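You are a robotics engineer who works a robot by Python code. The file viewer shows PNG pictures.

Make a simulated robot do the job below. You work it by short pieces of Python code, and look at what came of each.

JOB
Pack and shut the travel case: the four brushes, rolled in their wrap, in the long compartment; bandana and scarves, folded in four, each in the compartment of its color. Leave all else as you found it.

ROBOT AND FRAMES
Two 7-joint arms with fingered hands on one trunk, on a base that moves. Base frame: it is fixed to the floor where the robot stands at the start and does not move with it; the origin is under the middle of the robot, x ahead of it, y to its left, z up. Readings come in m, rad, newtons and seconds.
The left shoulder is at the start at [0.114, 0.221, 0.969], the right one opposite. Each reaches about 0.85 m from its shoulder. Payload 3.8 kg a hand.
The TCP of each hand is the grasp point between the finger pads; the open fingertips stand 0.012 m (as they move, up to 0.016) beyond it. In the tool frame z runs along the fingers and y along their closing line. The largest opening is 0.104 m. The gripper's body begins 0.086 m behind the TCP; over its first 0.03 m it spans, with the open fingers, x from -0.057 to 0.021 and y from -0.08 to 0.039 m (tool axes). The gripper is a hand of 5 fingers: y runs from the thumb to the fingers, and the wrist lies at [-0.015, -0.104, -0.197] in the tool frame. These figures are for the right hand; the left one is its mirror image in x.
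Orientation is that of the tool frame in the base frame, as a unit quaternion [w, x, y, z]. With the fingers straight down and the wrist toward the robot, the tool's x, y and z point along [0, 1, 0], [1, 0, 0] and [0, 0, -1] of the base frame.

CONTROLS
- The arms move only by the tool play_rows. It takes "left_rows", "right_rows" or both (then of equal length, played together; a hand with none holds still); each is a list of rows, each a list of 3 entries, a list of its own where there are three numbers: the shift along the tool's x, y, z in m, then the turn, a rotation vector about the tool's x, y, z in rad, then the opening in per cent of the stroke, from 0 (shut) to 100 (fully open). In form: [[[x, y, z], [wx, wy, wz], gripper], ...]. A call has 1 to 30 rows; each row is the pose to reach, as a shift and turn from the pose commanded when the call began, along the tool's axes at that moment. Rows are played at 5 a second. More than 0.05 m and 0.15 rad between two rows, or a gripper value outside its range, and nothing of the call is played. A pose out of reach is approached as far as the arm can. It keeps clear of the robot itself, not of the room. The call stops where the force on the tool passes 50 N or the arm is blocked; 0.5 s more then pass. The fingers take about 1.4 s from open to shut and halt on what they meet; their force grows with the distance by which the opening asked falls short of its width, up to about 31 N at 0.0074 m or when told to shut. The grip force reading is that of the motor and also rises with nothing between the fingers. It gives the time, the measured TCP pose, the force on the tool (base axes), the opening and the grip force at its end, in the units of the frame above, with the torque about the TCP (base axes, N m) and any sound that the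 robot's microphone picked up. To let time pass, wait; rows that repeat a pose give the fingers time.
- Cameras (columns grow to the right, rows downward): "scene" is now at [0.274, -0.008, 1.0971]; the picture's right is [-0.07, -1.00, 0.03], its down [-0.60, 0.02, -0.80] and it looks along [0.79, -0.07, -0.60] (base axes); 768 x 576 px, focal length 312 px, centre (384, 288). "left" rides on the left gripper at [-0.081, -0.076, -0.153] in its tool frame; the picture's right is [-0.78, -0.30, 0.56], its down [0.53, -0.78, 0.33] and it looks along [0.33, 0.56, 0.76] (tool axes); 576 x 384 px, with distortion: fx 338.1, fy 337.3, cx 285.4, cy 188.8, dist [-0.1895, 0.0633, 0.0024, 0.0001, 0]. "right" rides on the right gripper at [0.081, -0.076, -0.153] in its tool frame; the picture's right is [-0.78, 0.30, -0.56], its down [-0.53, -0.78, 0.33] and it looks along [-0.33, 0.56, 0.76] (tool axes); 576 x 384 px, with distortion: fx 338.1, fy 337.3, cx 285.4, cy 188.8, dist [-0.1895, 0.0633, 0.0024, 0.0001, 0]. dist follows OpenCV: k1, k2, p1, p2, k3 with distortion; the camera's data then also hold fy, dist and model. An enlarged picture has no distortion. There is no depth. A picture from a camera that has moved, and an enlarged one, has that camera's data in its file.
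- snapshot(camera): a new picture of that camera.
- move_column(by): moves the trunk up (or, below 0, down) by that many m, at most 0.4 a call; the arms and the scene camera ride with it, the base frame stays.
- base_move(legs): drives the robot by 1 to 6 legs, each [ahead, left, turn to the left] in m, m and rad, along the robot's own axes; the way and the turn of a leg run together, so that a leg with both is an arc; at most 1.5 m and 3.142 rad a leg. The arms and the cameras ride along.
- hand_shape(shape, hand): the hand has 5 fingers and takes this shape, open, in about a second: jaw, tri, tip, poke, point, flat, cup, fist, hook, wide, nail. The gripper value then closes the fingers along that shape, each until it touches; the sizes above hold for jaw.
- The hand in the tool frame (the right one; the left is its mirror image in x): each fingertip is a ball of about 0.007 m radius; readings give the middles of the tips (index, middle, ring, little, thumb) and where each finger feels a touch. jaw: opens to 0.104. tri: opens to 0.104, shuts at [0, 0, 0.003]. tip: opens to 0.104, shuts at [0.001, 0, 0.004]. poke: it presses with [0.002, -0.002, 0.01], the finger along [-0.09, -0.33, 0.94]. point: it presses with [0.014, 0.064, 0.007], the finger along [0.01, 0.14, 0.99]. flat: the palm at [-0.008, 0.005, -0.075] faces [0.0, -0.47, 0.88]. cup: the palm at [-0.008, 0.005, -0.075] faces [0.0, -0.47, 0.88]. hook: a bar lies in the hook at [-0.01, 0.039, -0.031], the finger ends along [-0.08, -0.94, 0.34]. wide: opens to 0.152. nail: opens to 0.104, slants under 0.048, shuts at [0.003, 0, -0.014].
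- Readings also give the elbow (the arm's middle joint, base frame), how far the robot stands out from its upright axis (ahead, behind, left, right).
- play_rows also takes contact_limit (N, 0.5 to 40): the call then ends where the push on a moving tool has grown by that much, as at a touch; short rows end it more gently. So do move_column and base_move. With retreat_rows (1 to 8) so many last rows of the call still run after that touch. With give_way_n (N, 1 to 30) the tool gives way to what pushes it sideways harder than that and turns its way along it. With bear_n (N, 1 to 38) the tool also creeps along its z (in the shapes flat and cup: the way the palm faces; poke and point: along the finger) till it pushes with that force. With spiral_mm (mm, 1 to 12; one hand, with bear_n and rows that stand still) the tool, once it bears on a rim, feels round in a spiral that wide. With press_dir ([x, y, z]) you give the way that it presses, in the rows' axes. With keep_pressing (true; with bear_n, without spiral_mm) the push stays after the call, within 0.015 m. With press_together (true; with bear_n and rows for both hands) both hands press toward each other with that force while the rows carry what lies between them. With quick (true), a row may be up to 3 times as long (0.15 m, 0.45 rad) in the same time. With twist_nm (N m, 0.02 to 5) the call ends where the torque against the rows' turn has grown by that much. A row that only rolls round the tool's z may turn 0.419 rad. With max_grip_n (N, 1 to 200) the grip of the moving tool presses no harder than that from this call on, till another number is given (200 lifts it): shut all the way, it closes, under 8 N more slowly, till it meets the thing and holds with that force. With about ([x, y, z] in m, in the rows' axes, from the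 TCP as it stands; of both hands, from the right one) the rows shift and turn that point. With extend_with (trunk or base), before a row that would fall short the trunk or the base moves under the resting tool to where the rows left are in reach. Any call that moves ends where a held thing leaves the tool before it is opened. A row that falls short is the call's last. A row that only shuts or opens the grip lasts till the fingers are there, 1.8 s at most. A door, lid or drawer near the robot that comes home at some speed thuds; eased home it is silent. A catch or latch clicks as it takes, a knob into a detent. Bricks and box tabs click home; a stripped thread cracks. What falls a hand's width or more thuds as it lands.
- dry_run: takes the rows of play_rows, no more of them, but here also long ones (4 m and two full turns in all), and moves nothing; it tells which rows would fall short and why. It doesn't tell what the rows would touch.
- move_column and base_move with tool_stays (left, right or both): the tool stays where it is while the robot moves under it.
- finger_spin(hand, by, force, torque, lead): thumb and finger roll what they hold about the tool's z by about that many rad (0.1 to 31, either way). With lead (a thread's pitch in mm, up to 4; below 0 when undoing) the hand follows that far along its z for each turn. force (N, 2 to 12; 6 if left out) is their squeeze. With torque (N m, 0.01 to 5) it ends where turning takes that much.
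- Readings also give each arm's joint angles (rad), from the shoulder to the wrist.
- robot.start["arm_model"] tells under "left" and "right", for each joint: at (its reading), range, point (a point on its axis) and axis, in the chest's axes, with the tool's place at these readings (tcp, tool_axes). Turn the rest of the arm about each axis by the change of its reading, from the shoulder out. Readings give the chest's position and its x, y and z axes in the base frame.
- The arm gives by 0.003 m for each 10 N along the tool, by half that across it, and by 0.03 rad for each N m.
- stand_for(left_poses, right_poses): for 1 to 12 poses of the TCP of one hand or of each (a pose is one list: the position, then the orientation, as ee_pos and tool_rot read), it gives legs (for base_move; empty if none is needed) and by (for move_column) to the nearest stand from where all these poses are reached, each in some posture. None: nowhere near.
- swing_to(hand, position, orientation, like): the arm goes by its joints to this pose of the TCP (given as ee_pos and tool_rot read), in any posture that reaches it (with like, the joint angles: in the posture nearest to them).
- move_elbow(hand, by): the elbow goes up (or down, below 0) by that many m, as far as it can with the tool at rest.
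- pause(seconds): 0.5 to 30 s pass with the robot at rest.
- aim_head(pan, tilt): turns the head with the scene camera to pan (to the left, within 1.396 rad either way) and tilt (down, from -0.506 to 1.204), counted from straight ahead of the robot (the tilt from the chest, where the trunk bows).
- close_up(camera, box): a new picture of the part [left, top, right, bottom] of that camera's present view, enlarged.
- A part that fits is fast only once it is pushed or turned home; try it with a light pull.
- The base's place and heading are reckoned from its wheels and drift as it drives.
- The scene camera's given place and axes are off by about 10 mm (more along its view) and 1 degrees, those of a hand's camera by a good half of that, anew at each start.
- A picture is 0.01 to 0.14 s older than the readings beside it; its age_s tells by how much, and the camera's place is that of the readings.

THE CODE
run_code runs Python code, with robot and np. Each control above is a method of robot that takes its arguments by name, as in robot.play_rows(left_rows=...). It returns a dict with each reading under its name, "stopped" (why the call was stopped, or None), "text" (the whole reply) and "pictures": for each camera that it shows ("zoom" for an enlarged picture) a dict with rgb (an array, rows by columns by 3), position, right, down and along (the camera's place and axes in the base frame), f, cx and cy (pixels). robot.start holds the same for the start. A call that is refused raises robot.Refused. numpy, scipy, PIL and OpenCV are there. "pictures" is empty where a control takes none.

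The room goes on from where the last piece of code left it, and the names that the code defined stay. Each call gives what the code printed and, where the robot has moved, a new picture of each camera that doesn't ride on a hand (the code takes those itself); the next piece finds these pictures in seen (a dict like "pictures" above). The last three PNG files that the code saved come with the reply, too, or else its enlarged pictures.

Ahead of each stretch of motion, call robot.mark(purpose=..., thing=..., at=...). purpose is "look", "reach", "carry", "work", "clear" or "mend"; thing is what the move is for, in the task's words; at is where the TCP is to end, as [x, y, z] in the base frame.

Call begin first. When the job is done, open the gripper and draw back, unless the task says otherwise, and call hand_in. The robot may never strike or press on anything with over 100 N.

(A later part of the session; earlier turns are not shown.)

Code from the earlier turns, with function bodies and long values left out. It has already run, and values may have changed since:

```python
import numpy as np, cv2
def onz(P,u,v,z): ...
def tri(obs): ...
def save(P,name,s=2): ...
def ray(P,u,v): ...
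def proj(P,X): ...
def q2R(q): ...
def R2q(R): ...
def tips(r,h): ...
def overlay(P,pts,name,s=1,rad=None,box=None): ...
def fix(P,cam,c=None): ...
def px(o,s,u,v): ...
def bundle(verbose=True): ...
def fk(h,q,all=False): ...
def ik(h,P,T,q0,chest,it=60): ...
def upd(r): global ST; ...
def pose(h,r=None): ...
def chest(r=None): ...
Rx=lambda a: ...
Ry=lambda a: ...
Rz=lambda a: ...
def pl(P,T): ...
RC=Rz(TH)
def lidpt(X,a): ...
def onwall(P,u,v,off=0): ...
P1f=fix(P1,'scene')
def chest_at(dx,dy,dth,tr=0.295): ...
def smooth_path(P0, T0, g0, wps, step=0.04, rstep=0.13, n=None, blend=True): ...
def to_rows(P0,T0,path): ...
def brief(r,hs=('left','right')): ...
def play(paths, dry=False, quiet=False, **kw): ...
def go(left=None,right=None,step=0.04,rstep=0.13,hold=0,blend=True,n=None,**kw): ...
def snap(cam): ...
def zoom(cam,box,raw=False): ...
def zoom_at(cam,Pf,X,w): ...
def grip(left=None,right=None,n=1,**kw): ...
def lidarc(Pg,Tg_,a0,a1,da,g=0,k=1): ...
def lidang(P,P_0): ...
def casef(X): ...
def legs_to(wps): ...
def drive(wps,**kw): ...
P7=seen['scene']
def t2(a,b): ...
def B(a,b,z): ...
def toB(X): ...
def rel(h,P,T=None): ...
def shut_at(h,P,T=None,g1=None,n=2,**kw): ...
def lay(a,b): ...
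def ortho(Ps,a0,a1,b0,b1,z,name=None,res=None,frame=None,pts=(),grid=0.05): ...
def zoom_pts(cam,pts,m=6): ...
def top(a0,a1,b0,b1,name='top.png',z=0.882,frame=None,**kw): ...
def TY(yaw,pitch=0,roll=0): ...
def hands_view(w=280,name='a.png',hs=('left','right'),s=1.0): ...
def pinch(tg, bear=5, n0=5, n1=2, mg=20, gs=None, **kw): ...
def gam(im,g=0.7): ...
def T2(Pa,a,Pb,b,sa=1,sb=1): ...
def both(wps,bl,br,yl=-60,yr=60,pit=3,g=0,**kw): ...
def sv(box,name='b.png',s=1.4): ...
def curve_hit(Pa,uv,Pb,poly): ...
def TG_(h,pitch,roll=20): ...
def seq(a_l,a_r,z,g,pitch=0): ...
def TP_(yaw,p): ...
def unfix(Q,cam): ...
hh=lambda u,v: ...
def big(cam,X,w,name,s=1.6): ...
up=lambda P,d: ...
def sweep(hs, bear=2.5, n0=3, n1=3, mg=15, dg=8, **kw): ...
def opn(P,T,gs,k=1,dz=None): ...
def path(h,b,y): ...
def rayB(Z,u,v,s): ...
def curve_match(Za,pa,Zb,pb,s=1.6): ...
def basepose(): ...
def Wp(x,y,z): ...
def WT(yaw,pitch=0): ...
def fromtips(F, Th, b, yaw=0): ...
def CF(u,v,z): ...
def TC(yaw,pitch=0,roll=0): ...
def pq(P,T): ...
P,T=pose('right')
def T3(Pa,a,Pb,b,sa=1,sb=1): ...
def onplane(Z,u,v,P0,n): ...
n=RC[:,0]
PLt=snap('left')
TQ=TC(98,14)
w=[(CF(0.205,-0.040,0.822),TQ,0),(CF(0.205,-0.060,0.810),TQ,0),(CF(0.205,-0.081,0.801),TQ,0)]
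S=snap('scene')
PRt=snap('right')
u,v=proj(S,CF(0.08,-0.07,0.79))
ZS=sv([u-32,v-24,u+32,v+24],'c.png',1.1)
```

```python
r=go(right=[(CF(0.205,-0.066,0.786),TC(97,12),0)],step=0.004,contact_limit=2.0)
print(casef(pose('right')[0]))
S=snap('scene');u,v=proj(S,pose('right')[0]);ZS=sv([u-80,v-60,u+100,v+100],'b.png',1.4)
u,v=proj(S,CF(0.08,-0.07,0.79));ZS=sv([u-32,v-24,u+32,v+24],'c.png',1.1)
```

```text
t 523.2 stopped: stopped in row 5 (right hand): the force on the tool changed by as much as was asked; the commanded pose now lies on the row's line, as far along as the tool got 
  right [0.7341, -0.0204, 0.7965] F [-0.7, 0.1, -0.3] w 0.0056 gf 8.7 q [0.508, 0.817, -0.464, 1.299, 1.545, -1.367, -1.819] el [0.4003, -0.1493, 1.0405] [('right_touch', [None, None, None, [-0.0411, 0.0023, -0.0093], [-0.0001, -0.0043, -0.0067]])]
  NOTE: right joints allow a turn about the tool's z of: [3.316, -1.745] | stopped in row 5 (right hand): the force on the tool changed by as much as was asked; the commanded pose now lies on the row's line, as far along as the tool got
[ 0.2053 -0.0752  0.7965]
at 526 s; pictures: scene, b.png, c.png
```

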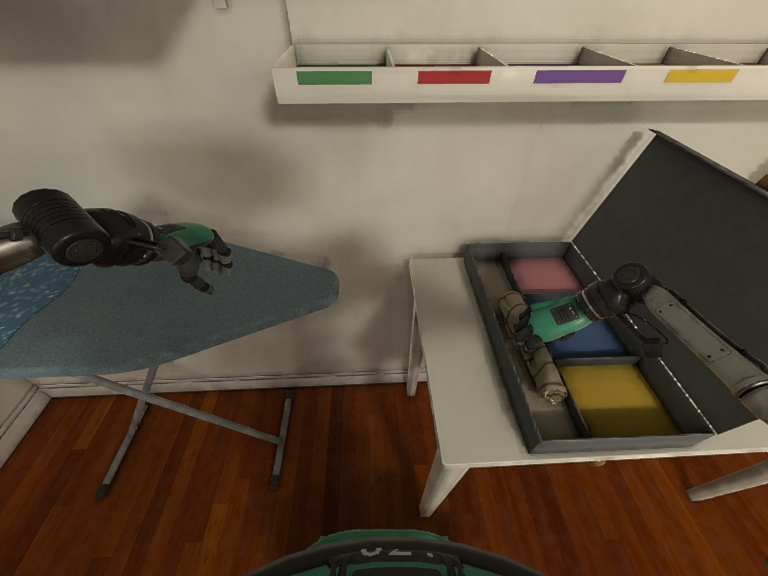

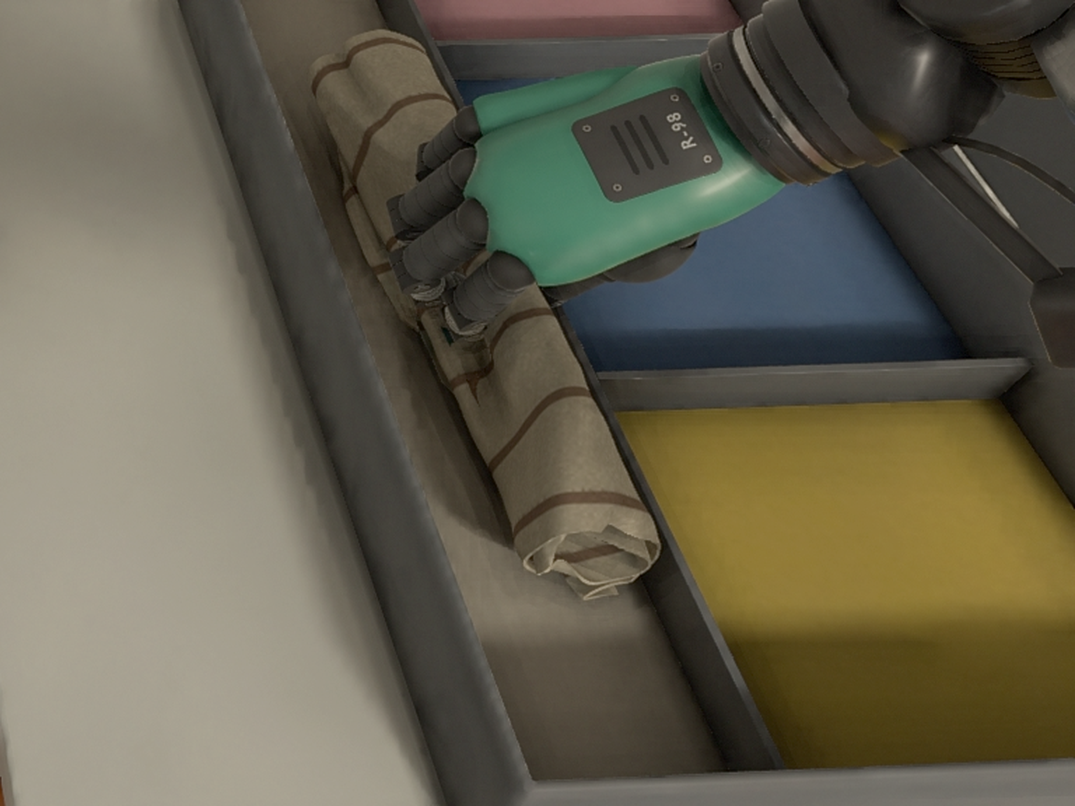

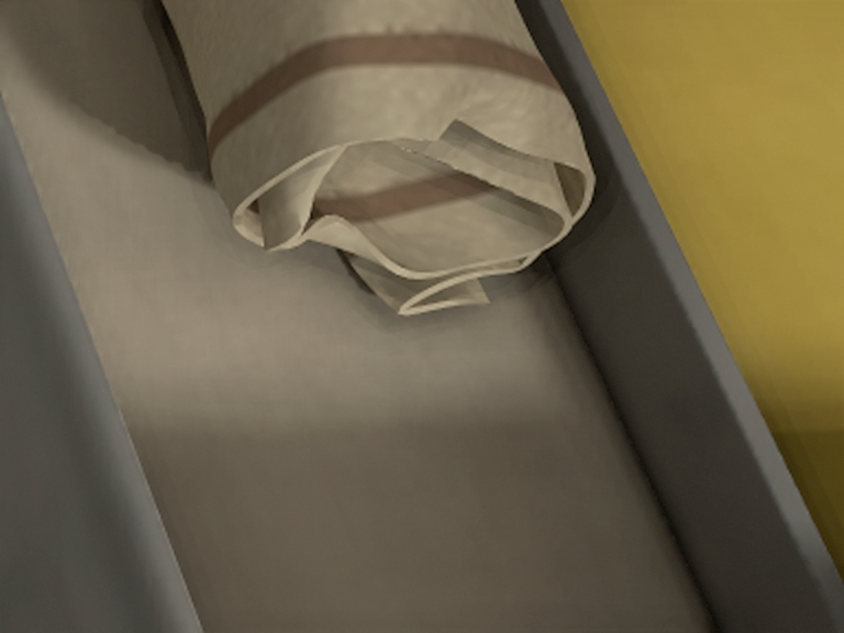

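```python
robot.mark(purpose='clear',thing='brush roll',at=CF(0.205,-0.06,0.9).tolist())
TQ=pose('right')[1]
w=[(-0.074,0.7965,9),(-0.073,0.7965,14),(-0.072,0.797,19),(-0.070,0.797,25),(-0.069,0.798,31),(-0.068,0.799,37),(-0.068,0.802,41),(-0.067,0.808,45),(-0.066,0.818,50),(-0.065,0.832,52),(-0.064,0.85,52),(-0.062,0.87,52),(-0.06,0.885,52)]
r=play({'right':[(CF(0.205,v,z),TQ,g) for v,z,g in w]})
S=snap('scene');u,v=proj(S,CF(0.2,-0.06,0.79));ZS=sv([u-80,v-60,u+100,v+100],'b.png',1.4)
u,v=proj(S,CF(0.08,-0.07,0.78));ZS=sv([u-32,v-24,u+32,v+24],'c.png',1.1)
PRt=snap('right');save(PRt,'a.png',1.6)
```

```text
t 529.1 stopped: None 
  right [0.7313, -0.0044, 0.8848] F [-0.6, -1.1, -0.6] w 0.0521 gf 0.1 q [0.545, 0.901, -0.408, 1.515, 1.583, -1.464, -1.614] el [0.3992, -0.1649, 1.0644] []
  NOTE: right joints allow a turn about the tool's z of: [4.014, -1.92]
at 529 s; pictures: scene, b.png, c.png, a.png
```

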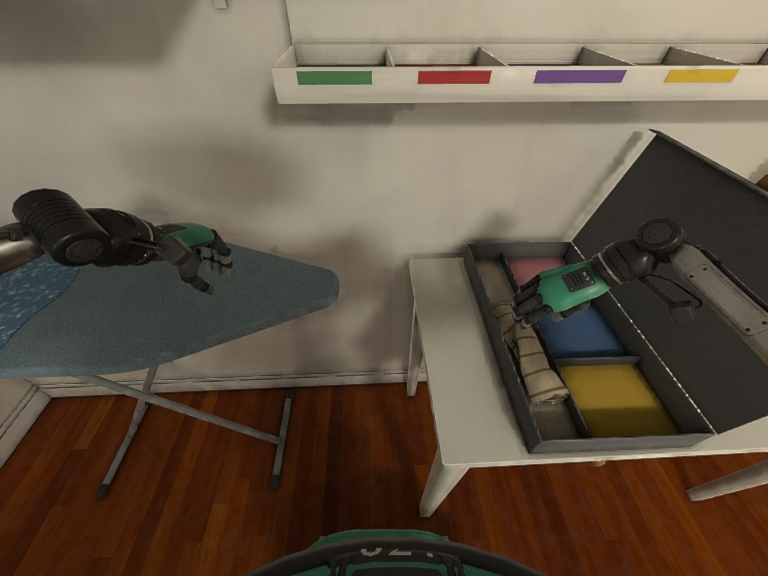

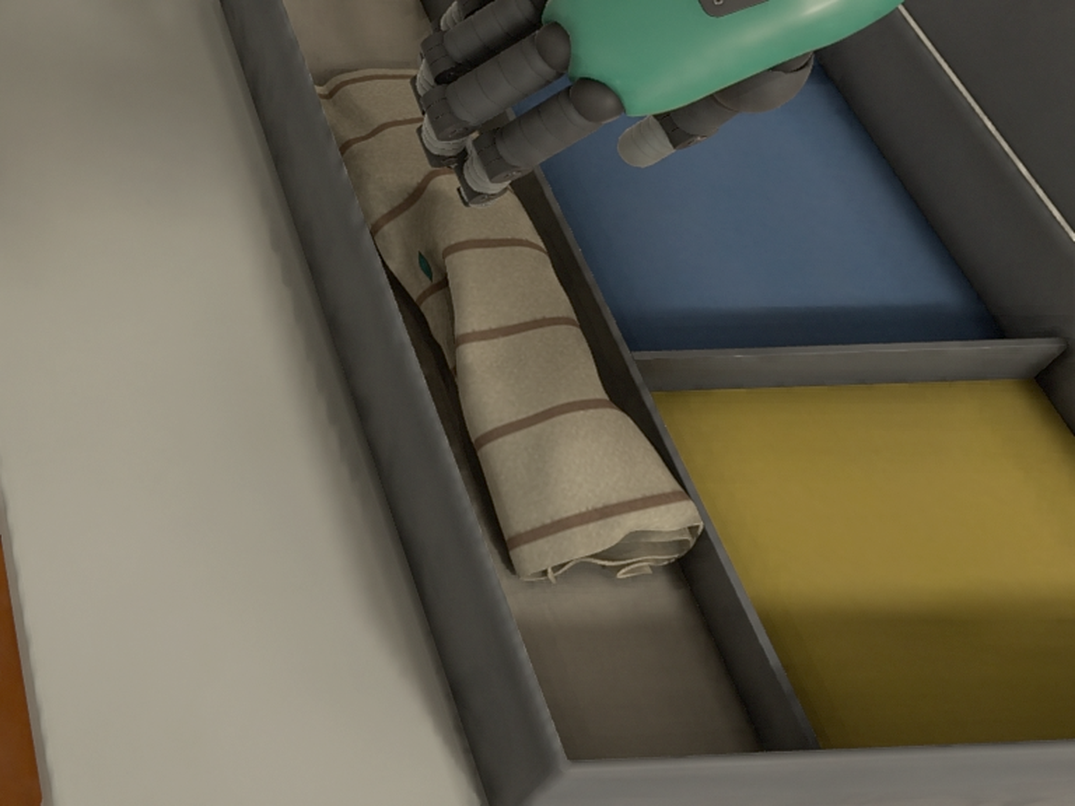

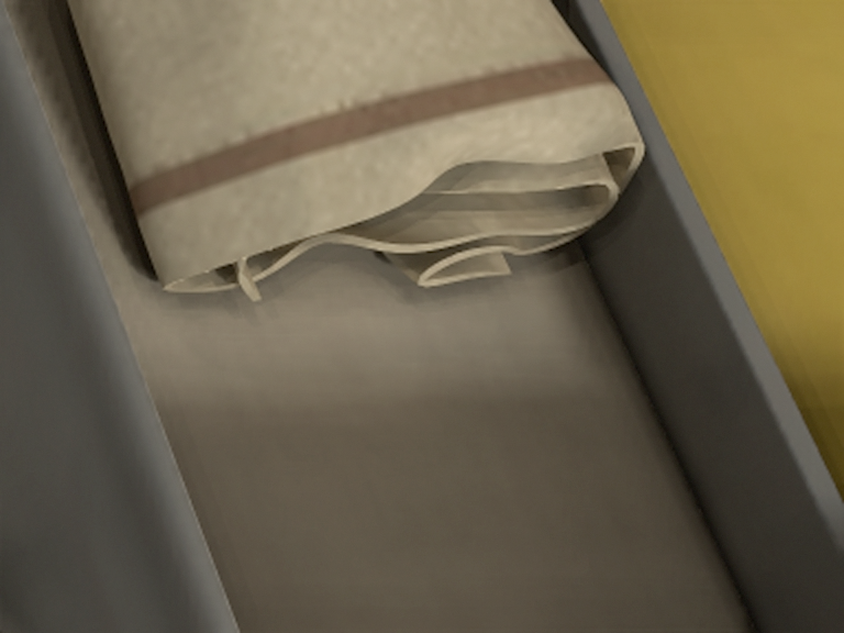

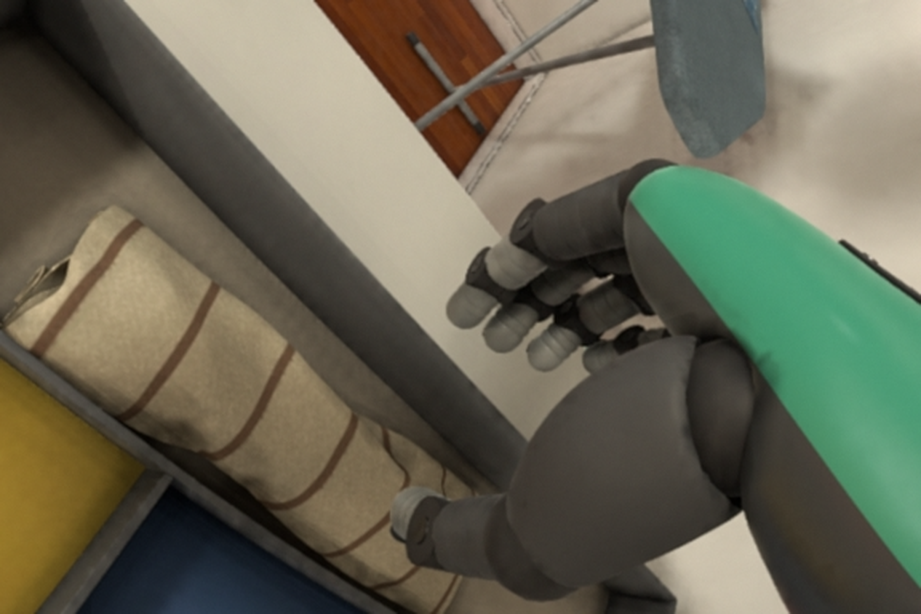

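```python
robot.mark(purpose='clear',thing='brush roll',at=Wp(0.48,-0.17,1.0).tolist())
r=go(right=[(CF(0.20,-0.03,0.96),TC(80,12),45),(Wp(0.48,-0.17,1.0),WT(45,8),40)],step=0.03)
S=snap('scene');u,v=proj(S,CF(0.2,-0.06,0.78));ZS=sv([u-70,v-60,u+80,v+70],'b.png',1.6)
u,v=proj(S,CF(0.22,-0.05,0.78));ZS=sv([u-30,v-26,u+34,v+22],'c.png',1.2)
PRt=snap('right');save(PRt,'a.png',1.6)
```

```text
t 531.4 stopped: None 
  right [0.7308, 0.1177, 1.0016] F [-0.1, -0.2, 0.3] w 0.0417 gf 0.0 q [0.543, 0.902, -0.374, 2.032, 1.203, -1.199, -0.124] el [0.402, -0.1633, 1.0657] []
  NOTE: right joints allow a turn about the tool's z of: [1.571, -2.967]
at 531 s; pictures: scene, b.png, c.png, a.png
```

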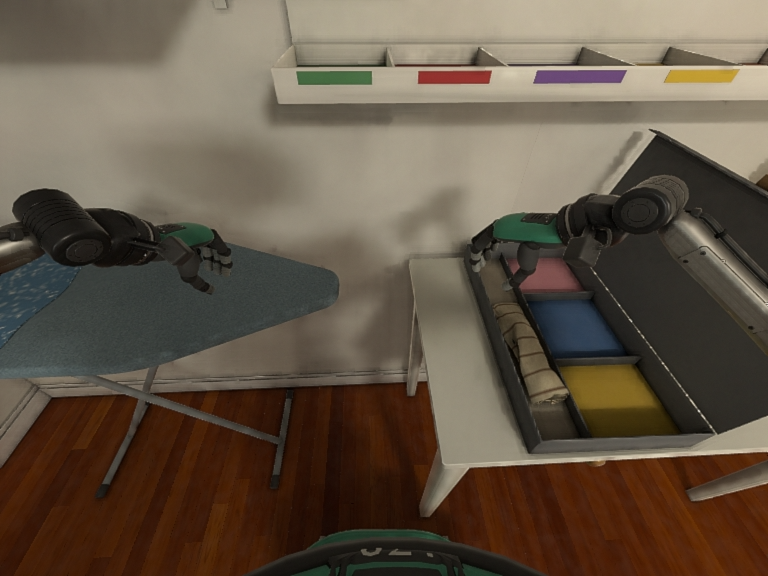

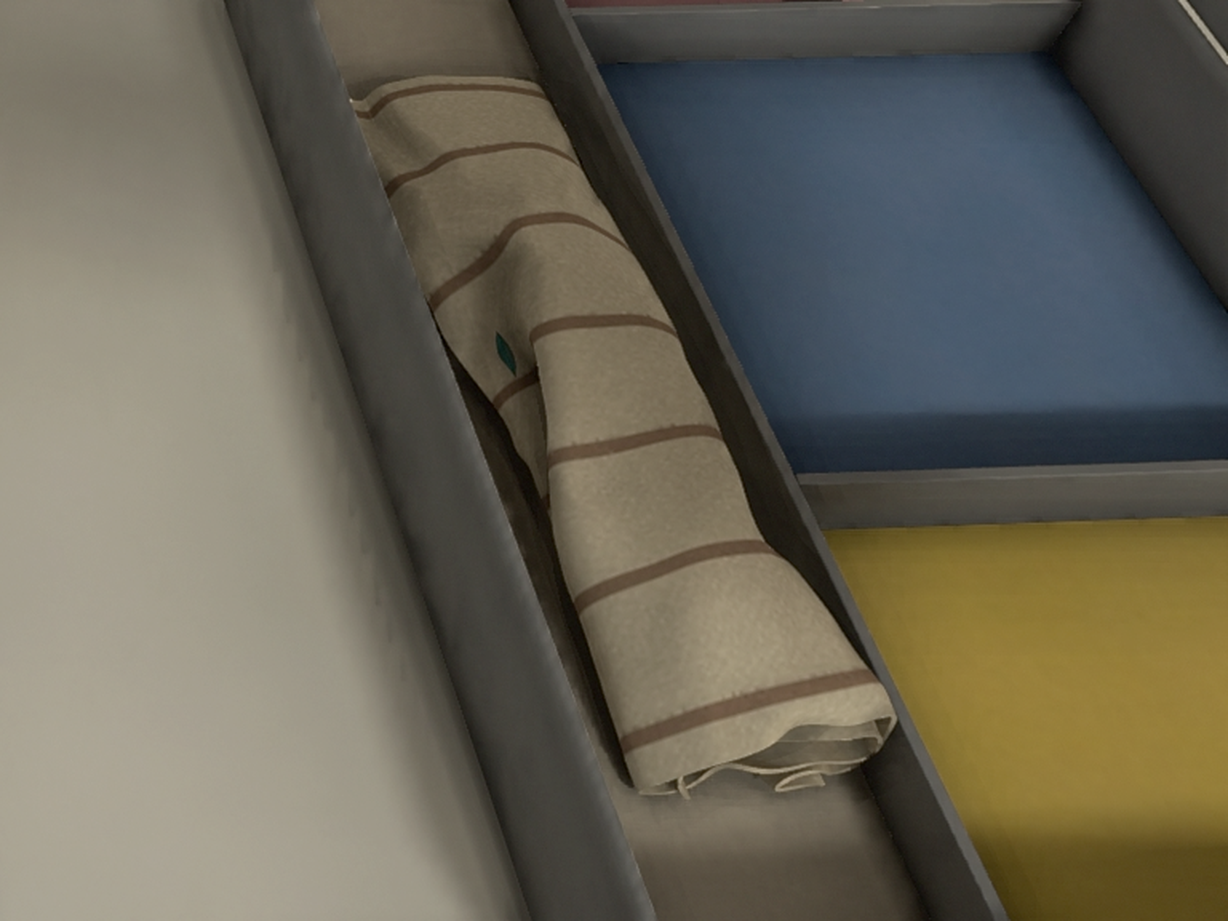

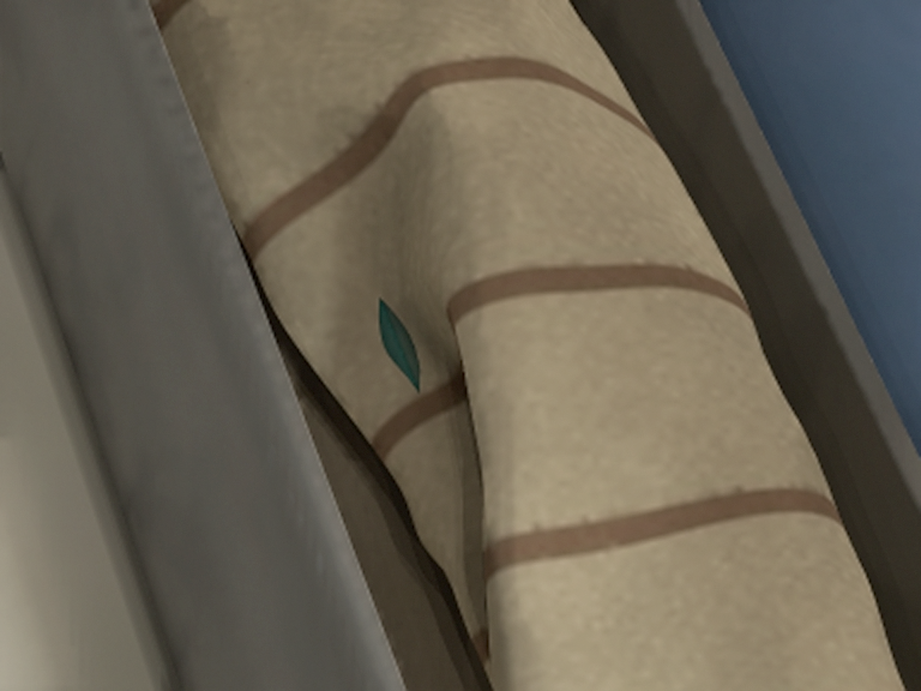

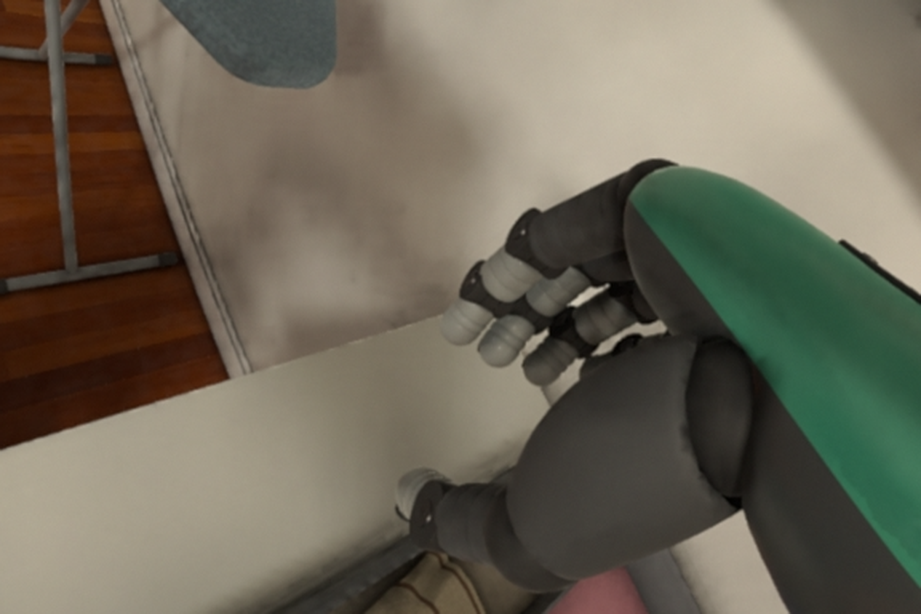

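```python
robot.mark(purpose='look',thing='bandana',at=pose('left')[0].tolist())
r=upd(robot.aim_head(pan=1.2,tilt=0.6))
S=snap('scene');
pts=[np.array([x,y,0.]) for x in (-0.2,0.0,0.2,0.4) for y in (1.0,1.25,1.5,1.75)]
overlay(S,pts,'a.png',s=1.6)
```

```text
at 533 s; pictures: scene, a.png
```

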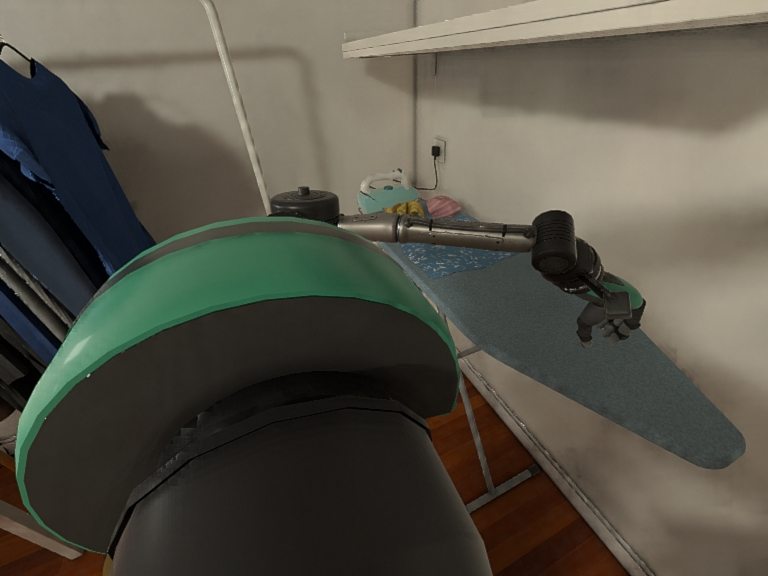

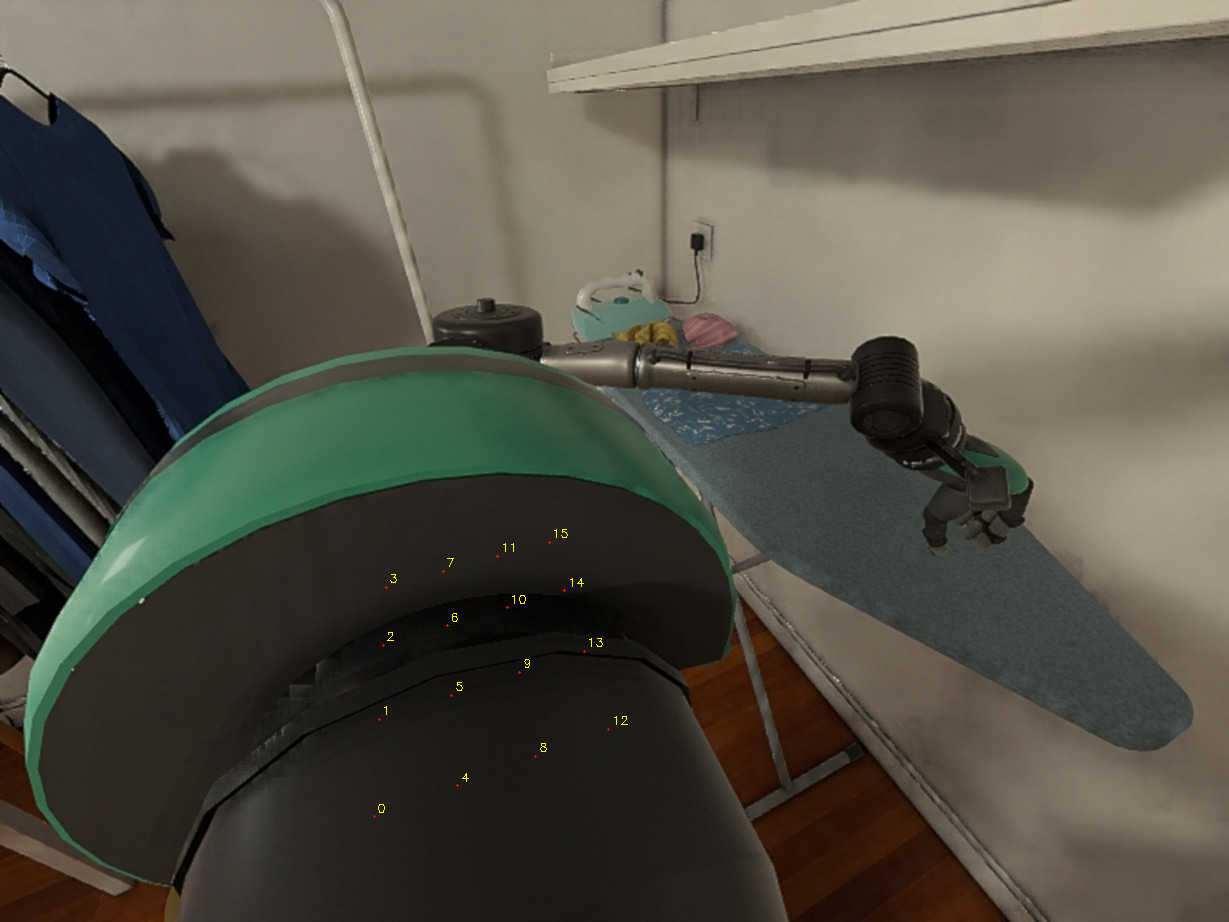

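```python
SL=S
def raydir(P,u,v):
    d=np.array(P['along'])+np.array(P['right'])*(u-P['cx'])/P['f']+np.array(P['down'])*(v-P['cy'])/P['f'];return d/np.linalg.norm(d)
o=np.array(S['position']);print(o)
for n,uv in [('post',(240,128)),('post top',(207,3)),('shirt shoulder',(108,148)),('shirt low',(152,240)),('corner',(415,100)),('shelf end',(343,45)),('iron',(362,195))]:
    d=raydir(S,*uv);print(n,[(o+d*(y-o[1])/d[1]).round(2) for y in(1.2,1.4,1.6)])
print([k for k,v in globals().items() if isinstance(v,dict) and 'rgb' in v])
```

```text
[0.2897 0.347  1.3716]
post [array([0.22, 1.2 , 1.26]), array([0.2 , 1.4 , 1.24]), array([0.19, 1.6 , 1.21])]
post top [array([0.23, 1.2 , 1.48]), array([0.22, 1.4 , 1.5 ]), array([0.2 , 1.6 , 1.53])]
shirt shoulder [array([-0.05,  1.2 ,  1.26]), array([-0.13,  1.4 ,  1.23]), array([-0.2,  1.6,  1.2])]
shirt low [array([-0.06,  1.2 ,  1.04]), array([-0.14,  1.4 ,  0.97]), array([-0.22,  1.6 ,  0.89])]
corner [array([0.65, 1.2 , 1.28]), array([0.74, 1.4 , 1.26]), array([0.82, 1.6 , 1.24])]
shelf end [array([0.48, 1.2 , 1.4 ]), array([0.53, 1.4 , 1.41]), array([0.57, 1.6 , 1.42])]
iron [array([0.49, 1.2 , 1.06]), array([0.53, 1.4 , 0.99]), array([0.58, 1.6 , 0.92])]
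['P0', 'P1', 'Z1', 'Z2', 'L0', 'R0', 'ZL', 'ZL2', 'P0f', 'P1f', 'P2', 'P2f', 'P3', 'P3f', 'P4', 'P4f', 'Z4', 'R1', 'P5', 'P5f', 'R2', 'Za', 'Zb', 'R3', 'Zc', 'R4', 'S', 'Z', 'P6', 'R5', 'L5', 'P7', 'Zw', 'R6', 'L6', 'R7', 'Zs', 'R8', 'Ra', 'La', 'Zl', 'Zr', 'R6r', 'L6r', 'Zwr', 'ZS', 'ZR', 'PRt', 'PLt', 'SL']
at 533 s; pictures: none, as the robot has not moved
```

```python
robot.mark(purpose='reach',thing='bandana',at=B(0.14,0.31,0.95).tolist())
r=drive([(0.10,0.72,5)])
S=snap('scene');save(S,'a.png',1.6)
```

```text
base [0.0949, 0.7215, 0.087] None t 536.8
at 537 s; pictures: scene, a.png
```

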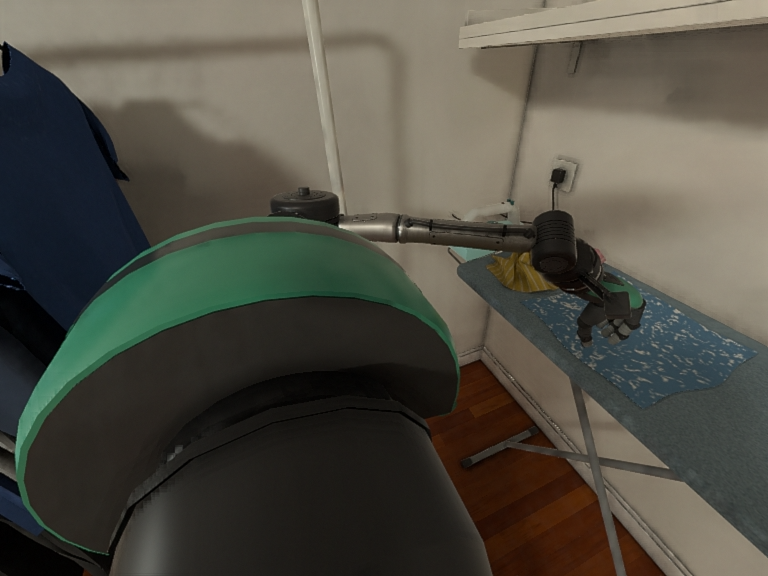

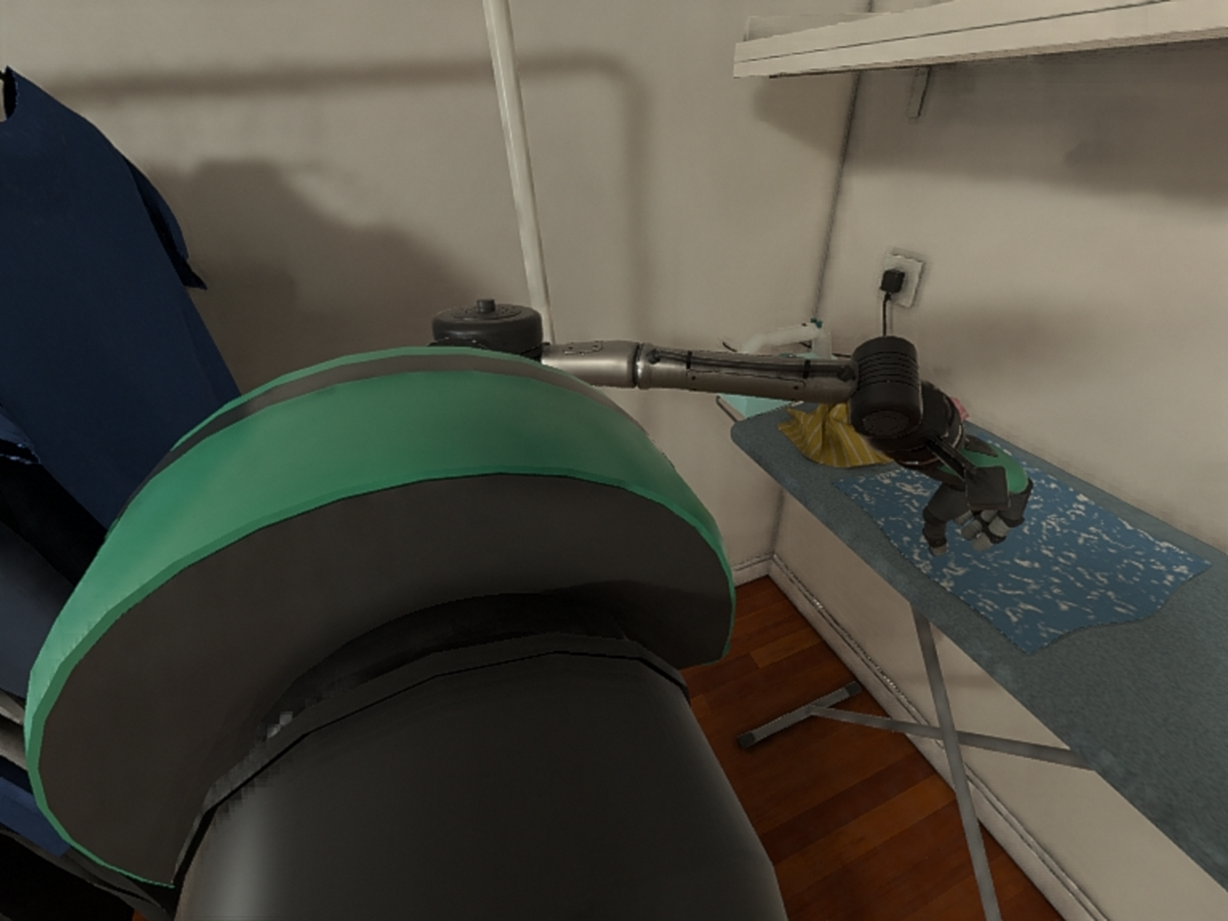

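```python
def bear2(Pa,a,Pb,b):
    oa=np.array(Pa['position']);ob=np.array(Pb['position']);da=raydir(Pa,*a);db=raydir(Pb,*b)
    k=np.linalg.solve(np.c_[da[:2],-db[:2]],(ob-oa)[:2]);return (oa+k[0]*da).round(3),(ob+k[1]*db).round(3)
print('post',bear2(SL,(240,128),S,(328,128)))
print('sleeve',tri([(SL,108,148),(S,128,180)]))
print('collar',tri([(SL,33,58),(S,5,42)]))
print('room corner',onz(S,482,358,0.0))
print('board foot',onz(S,465,463,0.0),onz(S,534,430,0.0))
```

```text
post (array([0.209, 1.351, 1.246]), array([0.209, 1.351, 1.289]))
sleeve (array([-0.1832,  1.5487,  1.209 ]), [array([0.3, 0.1]), array([-0.4, -0.1])])
collar (array([-0.1946,  1.4517,  1.4228]), [array([0. , 0.1]), array([-0. , -0.2])])
room corner [0.912  1.7906 0.    ]
board foot [ 0.5584  1.3164 -0.    ] [0.9142 1.3508 0.    ]
at 537 s; pictures: none, as the robot has not moved
```

```python
for k in ['P0','P1','P0f','P1f','P2','P2f','P3','P3f','P4','P4f','P5','P5f','P6','P7','L0','R0','L5','L6','La']:
    v=globals()[k];print(k,np.round(v['position'],2),np.round(v['along'],2),np.array(v['rgb']).shape,np.round(proj(v,np.array([0.21,1.35,0.1]))),np.round(proj(v,np.array([0.21,1.35,1.0]))))
PL_=snap('left');PR_=snap('right');save(PL_,'a.png',1.3);save(PR_,'b.png',1.3)
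```

```text
P0 [ 0.27 -0.01  1.1 ] [ 0.79 -0.07 -0.6 ] (576, 768, 3) [-553.  873.] [5368. -234.]
P1 [0.23 0.09 1.12] [ 0.39  0.81 -0.44] (576, 768, 3) [303. 412.] [191. 236.]
P0f [ 0.25 -0.    1.11] [ 0.79 -0.07 -0.61] (576, 768, 3) [-497.  827.] [7223. -371.]
P1f [0.21 0.07 1.12] [ 0.38  0.81 -0.45] (576, 768, 3) [305. 405.] [196. 232.]
P2 [ 0.25 -0.    1.06] [ 0.54 -0.   -0.84] (576, 768, 3) [-151.  509.] [-13236.   1009.]
P2f [0.23 0.01 1.08] [ 0.53 -0.   -0.85] (576, 768, 3) [-133.  495.] [-7460.   630.]
P3 [ 0.28 -0.    1.14] [ 0.97 -0.   -0.22] (576, 768, 3) [-2238.  2293.] [10559.  -884.]
P3f [0.26 0.01 1.14] [ 0.97 -0.   -0.23] (576, 768, 3) [-1816.  1948.] [23566. -2184.]
P4 [ 0.13 -0.    1.36] [ 0.78 -0.   -0.62] (576, 768, 3) [-118.  637.] [-1124.   547.]
P4f [0.11 0.01 1.37] [ 0.78 -0.   -0.63] (576, 768, 3) [-101.  618.] [-1001.   512.]
P5 [0.36 0.03 1.36] [ 0.77  0.17 -0.62] (576, 768, 3) [-83. 606.] [-881.  475.]
P5f [0.34 0.03 1.37] [ 0.76  0.16 -0.63] (576, 768, 3) [-68. 589.] [-792.  449.]
P6 [0.36 0.03 1.36] [ 0.77  0.17 -0.62] (576, 768, 3) [-83. 607.] [-882.  476.]
P7 [0.38 0.75 1.35] [ 0.7   0.07 -0.71] (576, 768, 3) [147. 656.] [-752.  881.]
L0 [0.49 0.06 1.14] [ 0.56  0.33 -0.76] (384, 576, 3) [194. 533.] [-4711.  5903.]
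R0 [ 0.33 -0.17  1.13] [ 0.56 -0.33 -0.76] (384, 576, 3) [-1034073.  -218403.] [4651. 2493.]
L5 [0.5  0.23 1.16] [ 0.47  0.45 -0.76] (384, 576, 3) [209. 450.] [-592.  967.]
L6 [0.54 0.93 1.16] [ 0.52  0.39 -0.76] (384, 576, 3) [406. 494.] [-21261.  63578.]
La [0.64 0.99 1.08] [ 0.54 -0.37 -0.76] (384, 576, 3) [3237. 2188.] [ -96. -106.]
at 537 s; pictures: a.png, b.png
```

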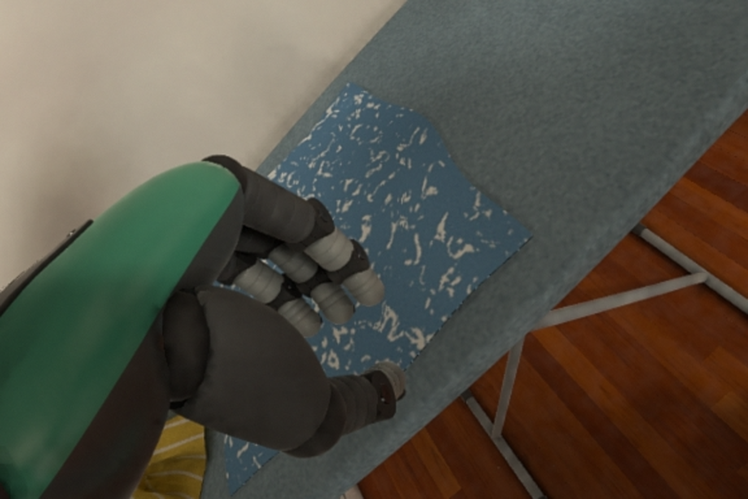

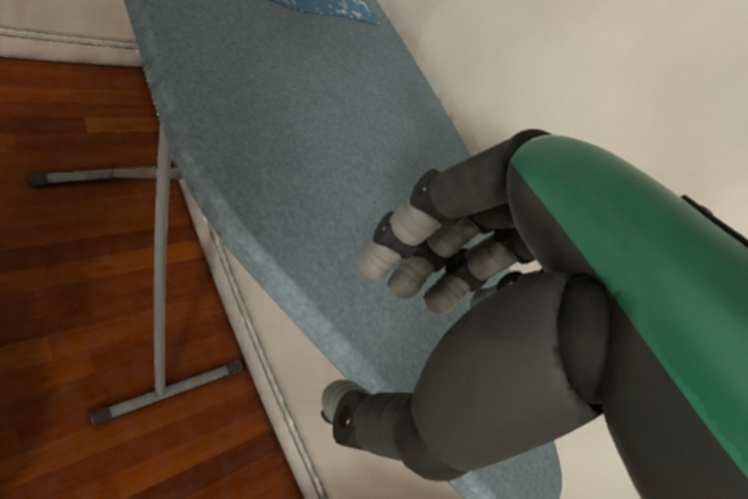

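```python
pts=[np.array([0.21,y,z]) for y in (1.1,1.35,1.6) for z in (0.0,)]+[np.array([0.21,1.35,1.2])]
overlay(P1f,pts,'a.png',s=1.6)
overlay(P7,pts,'b.png',s=1.3)
```

```text
at 537 s; pictures: a.png, b.png
```

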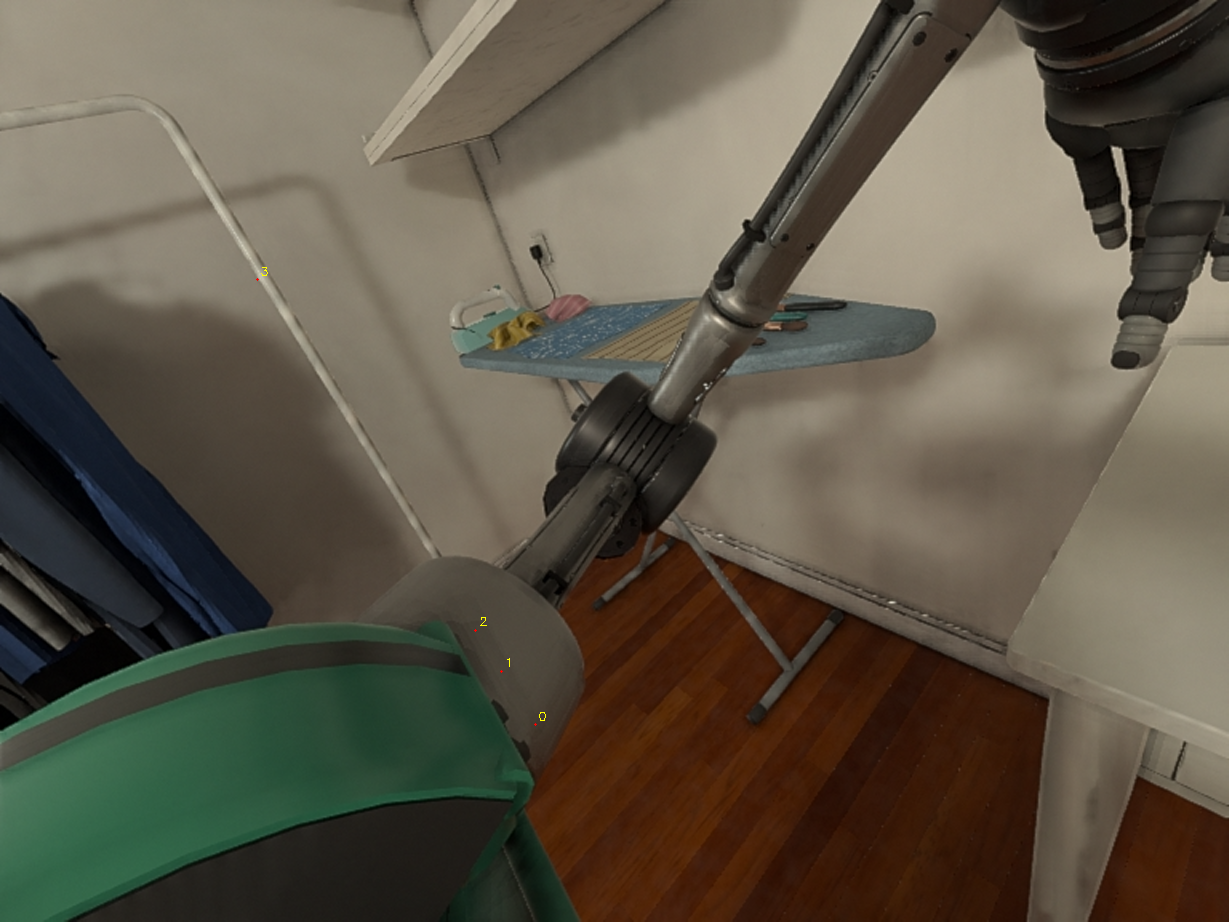

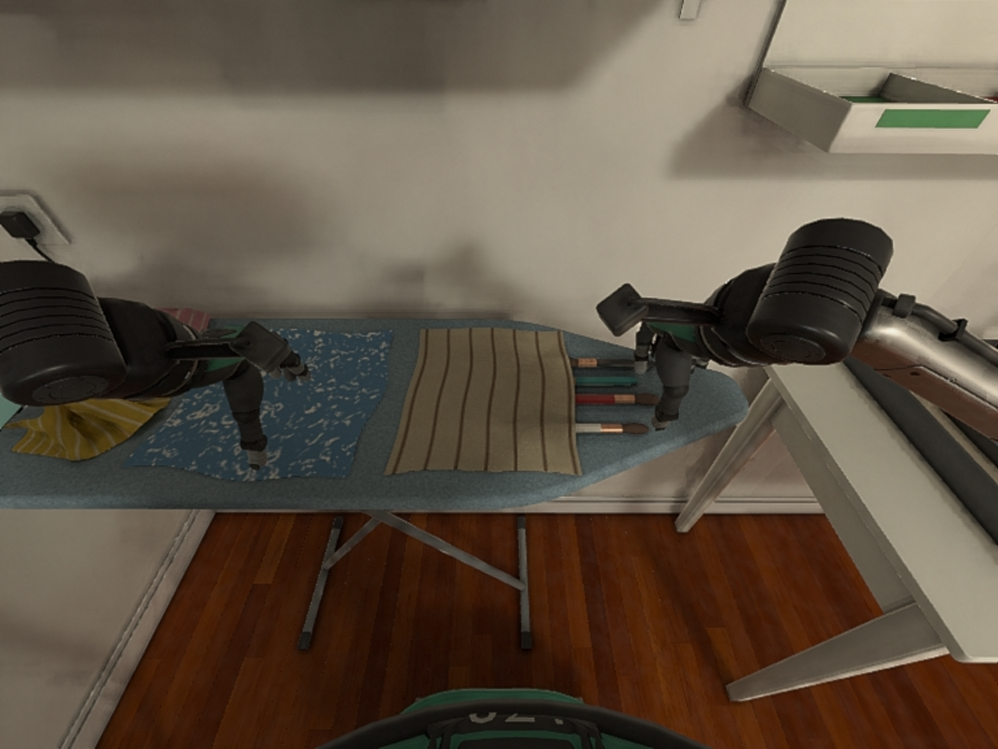

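```python
ql=[0.9,0.5,-0.9,1.5,0.5,-1.2,0.8];qr=[0.8,0.2,-0.8,1.5,0.2,-1.3,0.8]
for st in [(0.28,0.83,18),(0.30,0.83,25),(0.28,0.80,25)]:
    ch=chest_at(*st);print(st)
    for h,P,T in [('left',B(0.14,0.585,0.893),TY(0,0)),('right',B(0.14,0.315,0.893),TY(0,0)),('left',B(0.22,0.68,0.9),TY(30,10)),('left',B(0.03,0.70,0.9),TY(30,0)),('left',B(0.05,0.44,0.90),TY(0,45)),('right',B(0.05,0.17,0.90),TY(0,45)),('right',B(0.14,0.3,0.893),TY(90,0))]:
        q,e,el=ik(h,P,T,ql if h=='left' else qr,ch);print('  ',h,toB(P).round(2),round(e,4),q.round(2),el.round(2))
```

```text
(0.28, 0.83, 18)
   left [0.14 0.59 0.89] 0.0002 [ 0.76  0.95 -0.79  1.67  0.9  -1.    0.34] [0.3  1.31 1.09]
   right [0.14 0.32 0.89] 0.0 [ 0.68  0.14 -0.89  1.7  -0.01 -1.68  1.08] [0.56 0.67 0.99]
   left [0.22 0.68 0.9 ] 0.0002 [ 0.85  0.76 -0.74  1.31  0.55 -0.94  0.76] [0.35 1.28 1.08]
   left [0.03 0.7  0.9 ] 0.0 [ 0.41  1.4  -0.61  1.92  0.79 -0.95  0.97] [0.2  1.33 1.16]
   left [0.05 0.44 0.9 ] 0.0 [-0.03  1.02 -0.72  2.23 -0.95 -0.7   1.69] [0.17 1.28 1.05]
   right [0.05 0.17 0.9 ] 0.0001 [ 0.11  0.69 -1.13  2.25 -1.11 -1.46  1.51] [0.45 0.48 0.98]
   right [0.14 0.3  0.89] 0.0001 [ 0.89  0.45 -0.91  1.53  1.23 -1.21 -0.59] [0.61 0.59 1.05]
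(0.3, 0.83, 25)
   left [0.14 0.59 0.89] 0.0001 [ 0.83  0.82 -0.85  1.63  0.89 -1.03  0.28] [0.3  1.29 1.08]
   right [0.14 0.32 0.89] 0.0 [ 0.6   0.26 -0.85  1.86 -0.03 -1.76  1.14] [0.59 0.66 0.98]
   left [0.22 0.68 0.9 ] 0.0 [ 0.92  0.63 -0.79  1.26  0.54 -0.94  0.7 ] [0.35 1.27 1.07]
   left [0.03 0.7  0.9 ] 0.0 [ 0.54  1.21 -0.66  1.88  0.76 -1.04  0.83] [0.19 1.32 1.12]
   left [0.05 0.44 0.9 ] 0.0 [-0.01  0.91 -0.73  2.21 -0.91 -0.58  1.55] [0.15 1.24 1.02]
   right [0.05 0.17 0.9 ] 0.0 [ 0.04  0.76 -1.15  2.31 -1.18 -1.62  1.57] [0.5  0.48 0.99]
   right [0.14 0.3  0.89] 0.0 [ 0.78  0.63 -0.84  1.73  1.2  -1.18 -0.47] [0.65 0.58 1.04]
(0.28, 0.8, 25)
   left [0.14 0.59 0.89] 0.0003 [ 0.89  0.77 -0.86  1.47  0.95 -1.    0.16] [0.3  1.26 1.08]
   right [0.14 0.32 0.89] 0.0 [ 0.67  0.18 -0.85  1.7  -0.03 -1.72  1.13] [0.58 0.66 0.99]
   left [0.22 0.68 0.9 ] 0.0001 [ 1.01  0.55 -0.79  1.03  0.6  -0.86  0.57] [0.36 1.23 1.08]
   left [0.03 0.7  0.9 ] 0.0 [ 0.62  1.13 -0.68  1.73  0.79 -1.04  0.71] [0.19 1.29 1.11]
   left [0.05 0.44 0.9 ] 0.0002 [ 0.    0.88 -0.63  2.13 -0.82 -0.47  1.49] [0.13 1.21 1.02]
   right [0.05 0.17 0.9 ] 0.0001 [ 0.13  0.67 -1.15  2.23 -1.12 -1.6   1.52] [0.49 0.48 0.98]
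   right [0.14 0.3  0.89] 0.0 [ 0.85  0.52 -0.87  1.58  1.2  -1.19 -0.51] [0.64 0.58 1.05]
at 537 s; pictures: none, as the robot has not moved
```

```python
ST2=(0.28,0.78,20)
def pre(P,T,st):
    # pose now that becomes (P,T) after driving to stand st
    o,R=basepose();R2=Rz(st[2]);o2=np.array([st[0],st[1],0]);return o+R@R2.T@(P-o2),R@R2.T@T
robot.mark(purpose='reach',thing='bandana',at=B(0.14,0.315,0.97).tolist())
pl=pre(B(0.14,0.575,0.985),TY(0,3),ST2);pr=pre(B(0.14,0.30,0.985),TY(0,3),ST2)
go(left=[(*pl,55)],right=[(*pr,55)],dry=True)
r=go(left=[(*pl,55)],right=[(*pr,55)],step=0.035)
r=drive([ST2])
S3=snap('scene');save(S3,'a.png',1.3);brief(r)
```

```text
every row is in reach
left fingertips at the last pose, as now bent (base frame): [[0.672, 1.052, 0.982], [0.675, 1.068, 0.982], [0.678, 1.084, 0.986], [0.682, 1.099, 0.998], [0.633, 1.064, 0.98]]
right fingertips at the last pose, as now bent (base frame): [[0.634, 0.79, 0.983], [0.632, 0.773, 0.983], [0.63, 0.756, 0.987], [0.629, 0.742, 0.999], [0.578, 0.794, 0.981]]
t 539.3 stopped: None 
  left [0.6536, 1.0615, 0.9845] F [0.0, 0.1, -0.9] w 0.0559 gf 0.0 q [0.965, 1.038, -0.827, 1.669, 1.098, -1.051, 0.251] el [0.2311, 1.193, 1.1322] []
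  right [0.6056, 0.7907, 0.985] F [0.2, 0.3, 0.3] w 0.0559 gf 0.1 q [0.937, 0.103, -0.965, 1.702, 0.117, -1.864, 1.161] el [0.381, 0.5121, 1.0443] []
  NOTE: left joints allow a turn about the tool's z of: [1.745, -2.793] | right joints allow a turn about the tool's z of: [0.349, -3.142]
base [0.2839, 0.7803, 0.357] None t 541.9
t 541.9 stopped: None 
  left [0.7262, 1.2569, 0.984] F [-0.1, 0.5, -0.3] w 0.0559 gf 0.0 q [0.965, 1.038, -0.827, 1.669, 1.096, -1.049, 0.253] el [0.2832, 1.2729, 1.1289] []
  right [0.7518, 0.9832, 0.9842] F [-0.2, -0.1, 0.3] w 0.0559 gf 0.1 q [0.934, 0.105, -0.965, 1.705, 0.117, -1.862, 1.161] el [0.6101, 0.6584, 1.0447] []
at 542 s; pictures: scene, a.png
```

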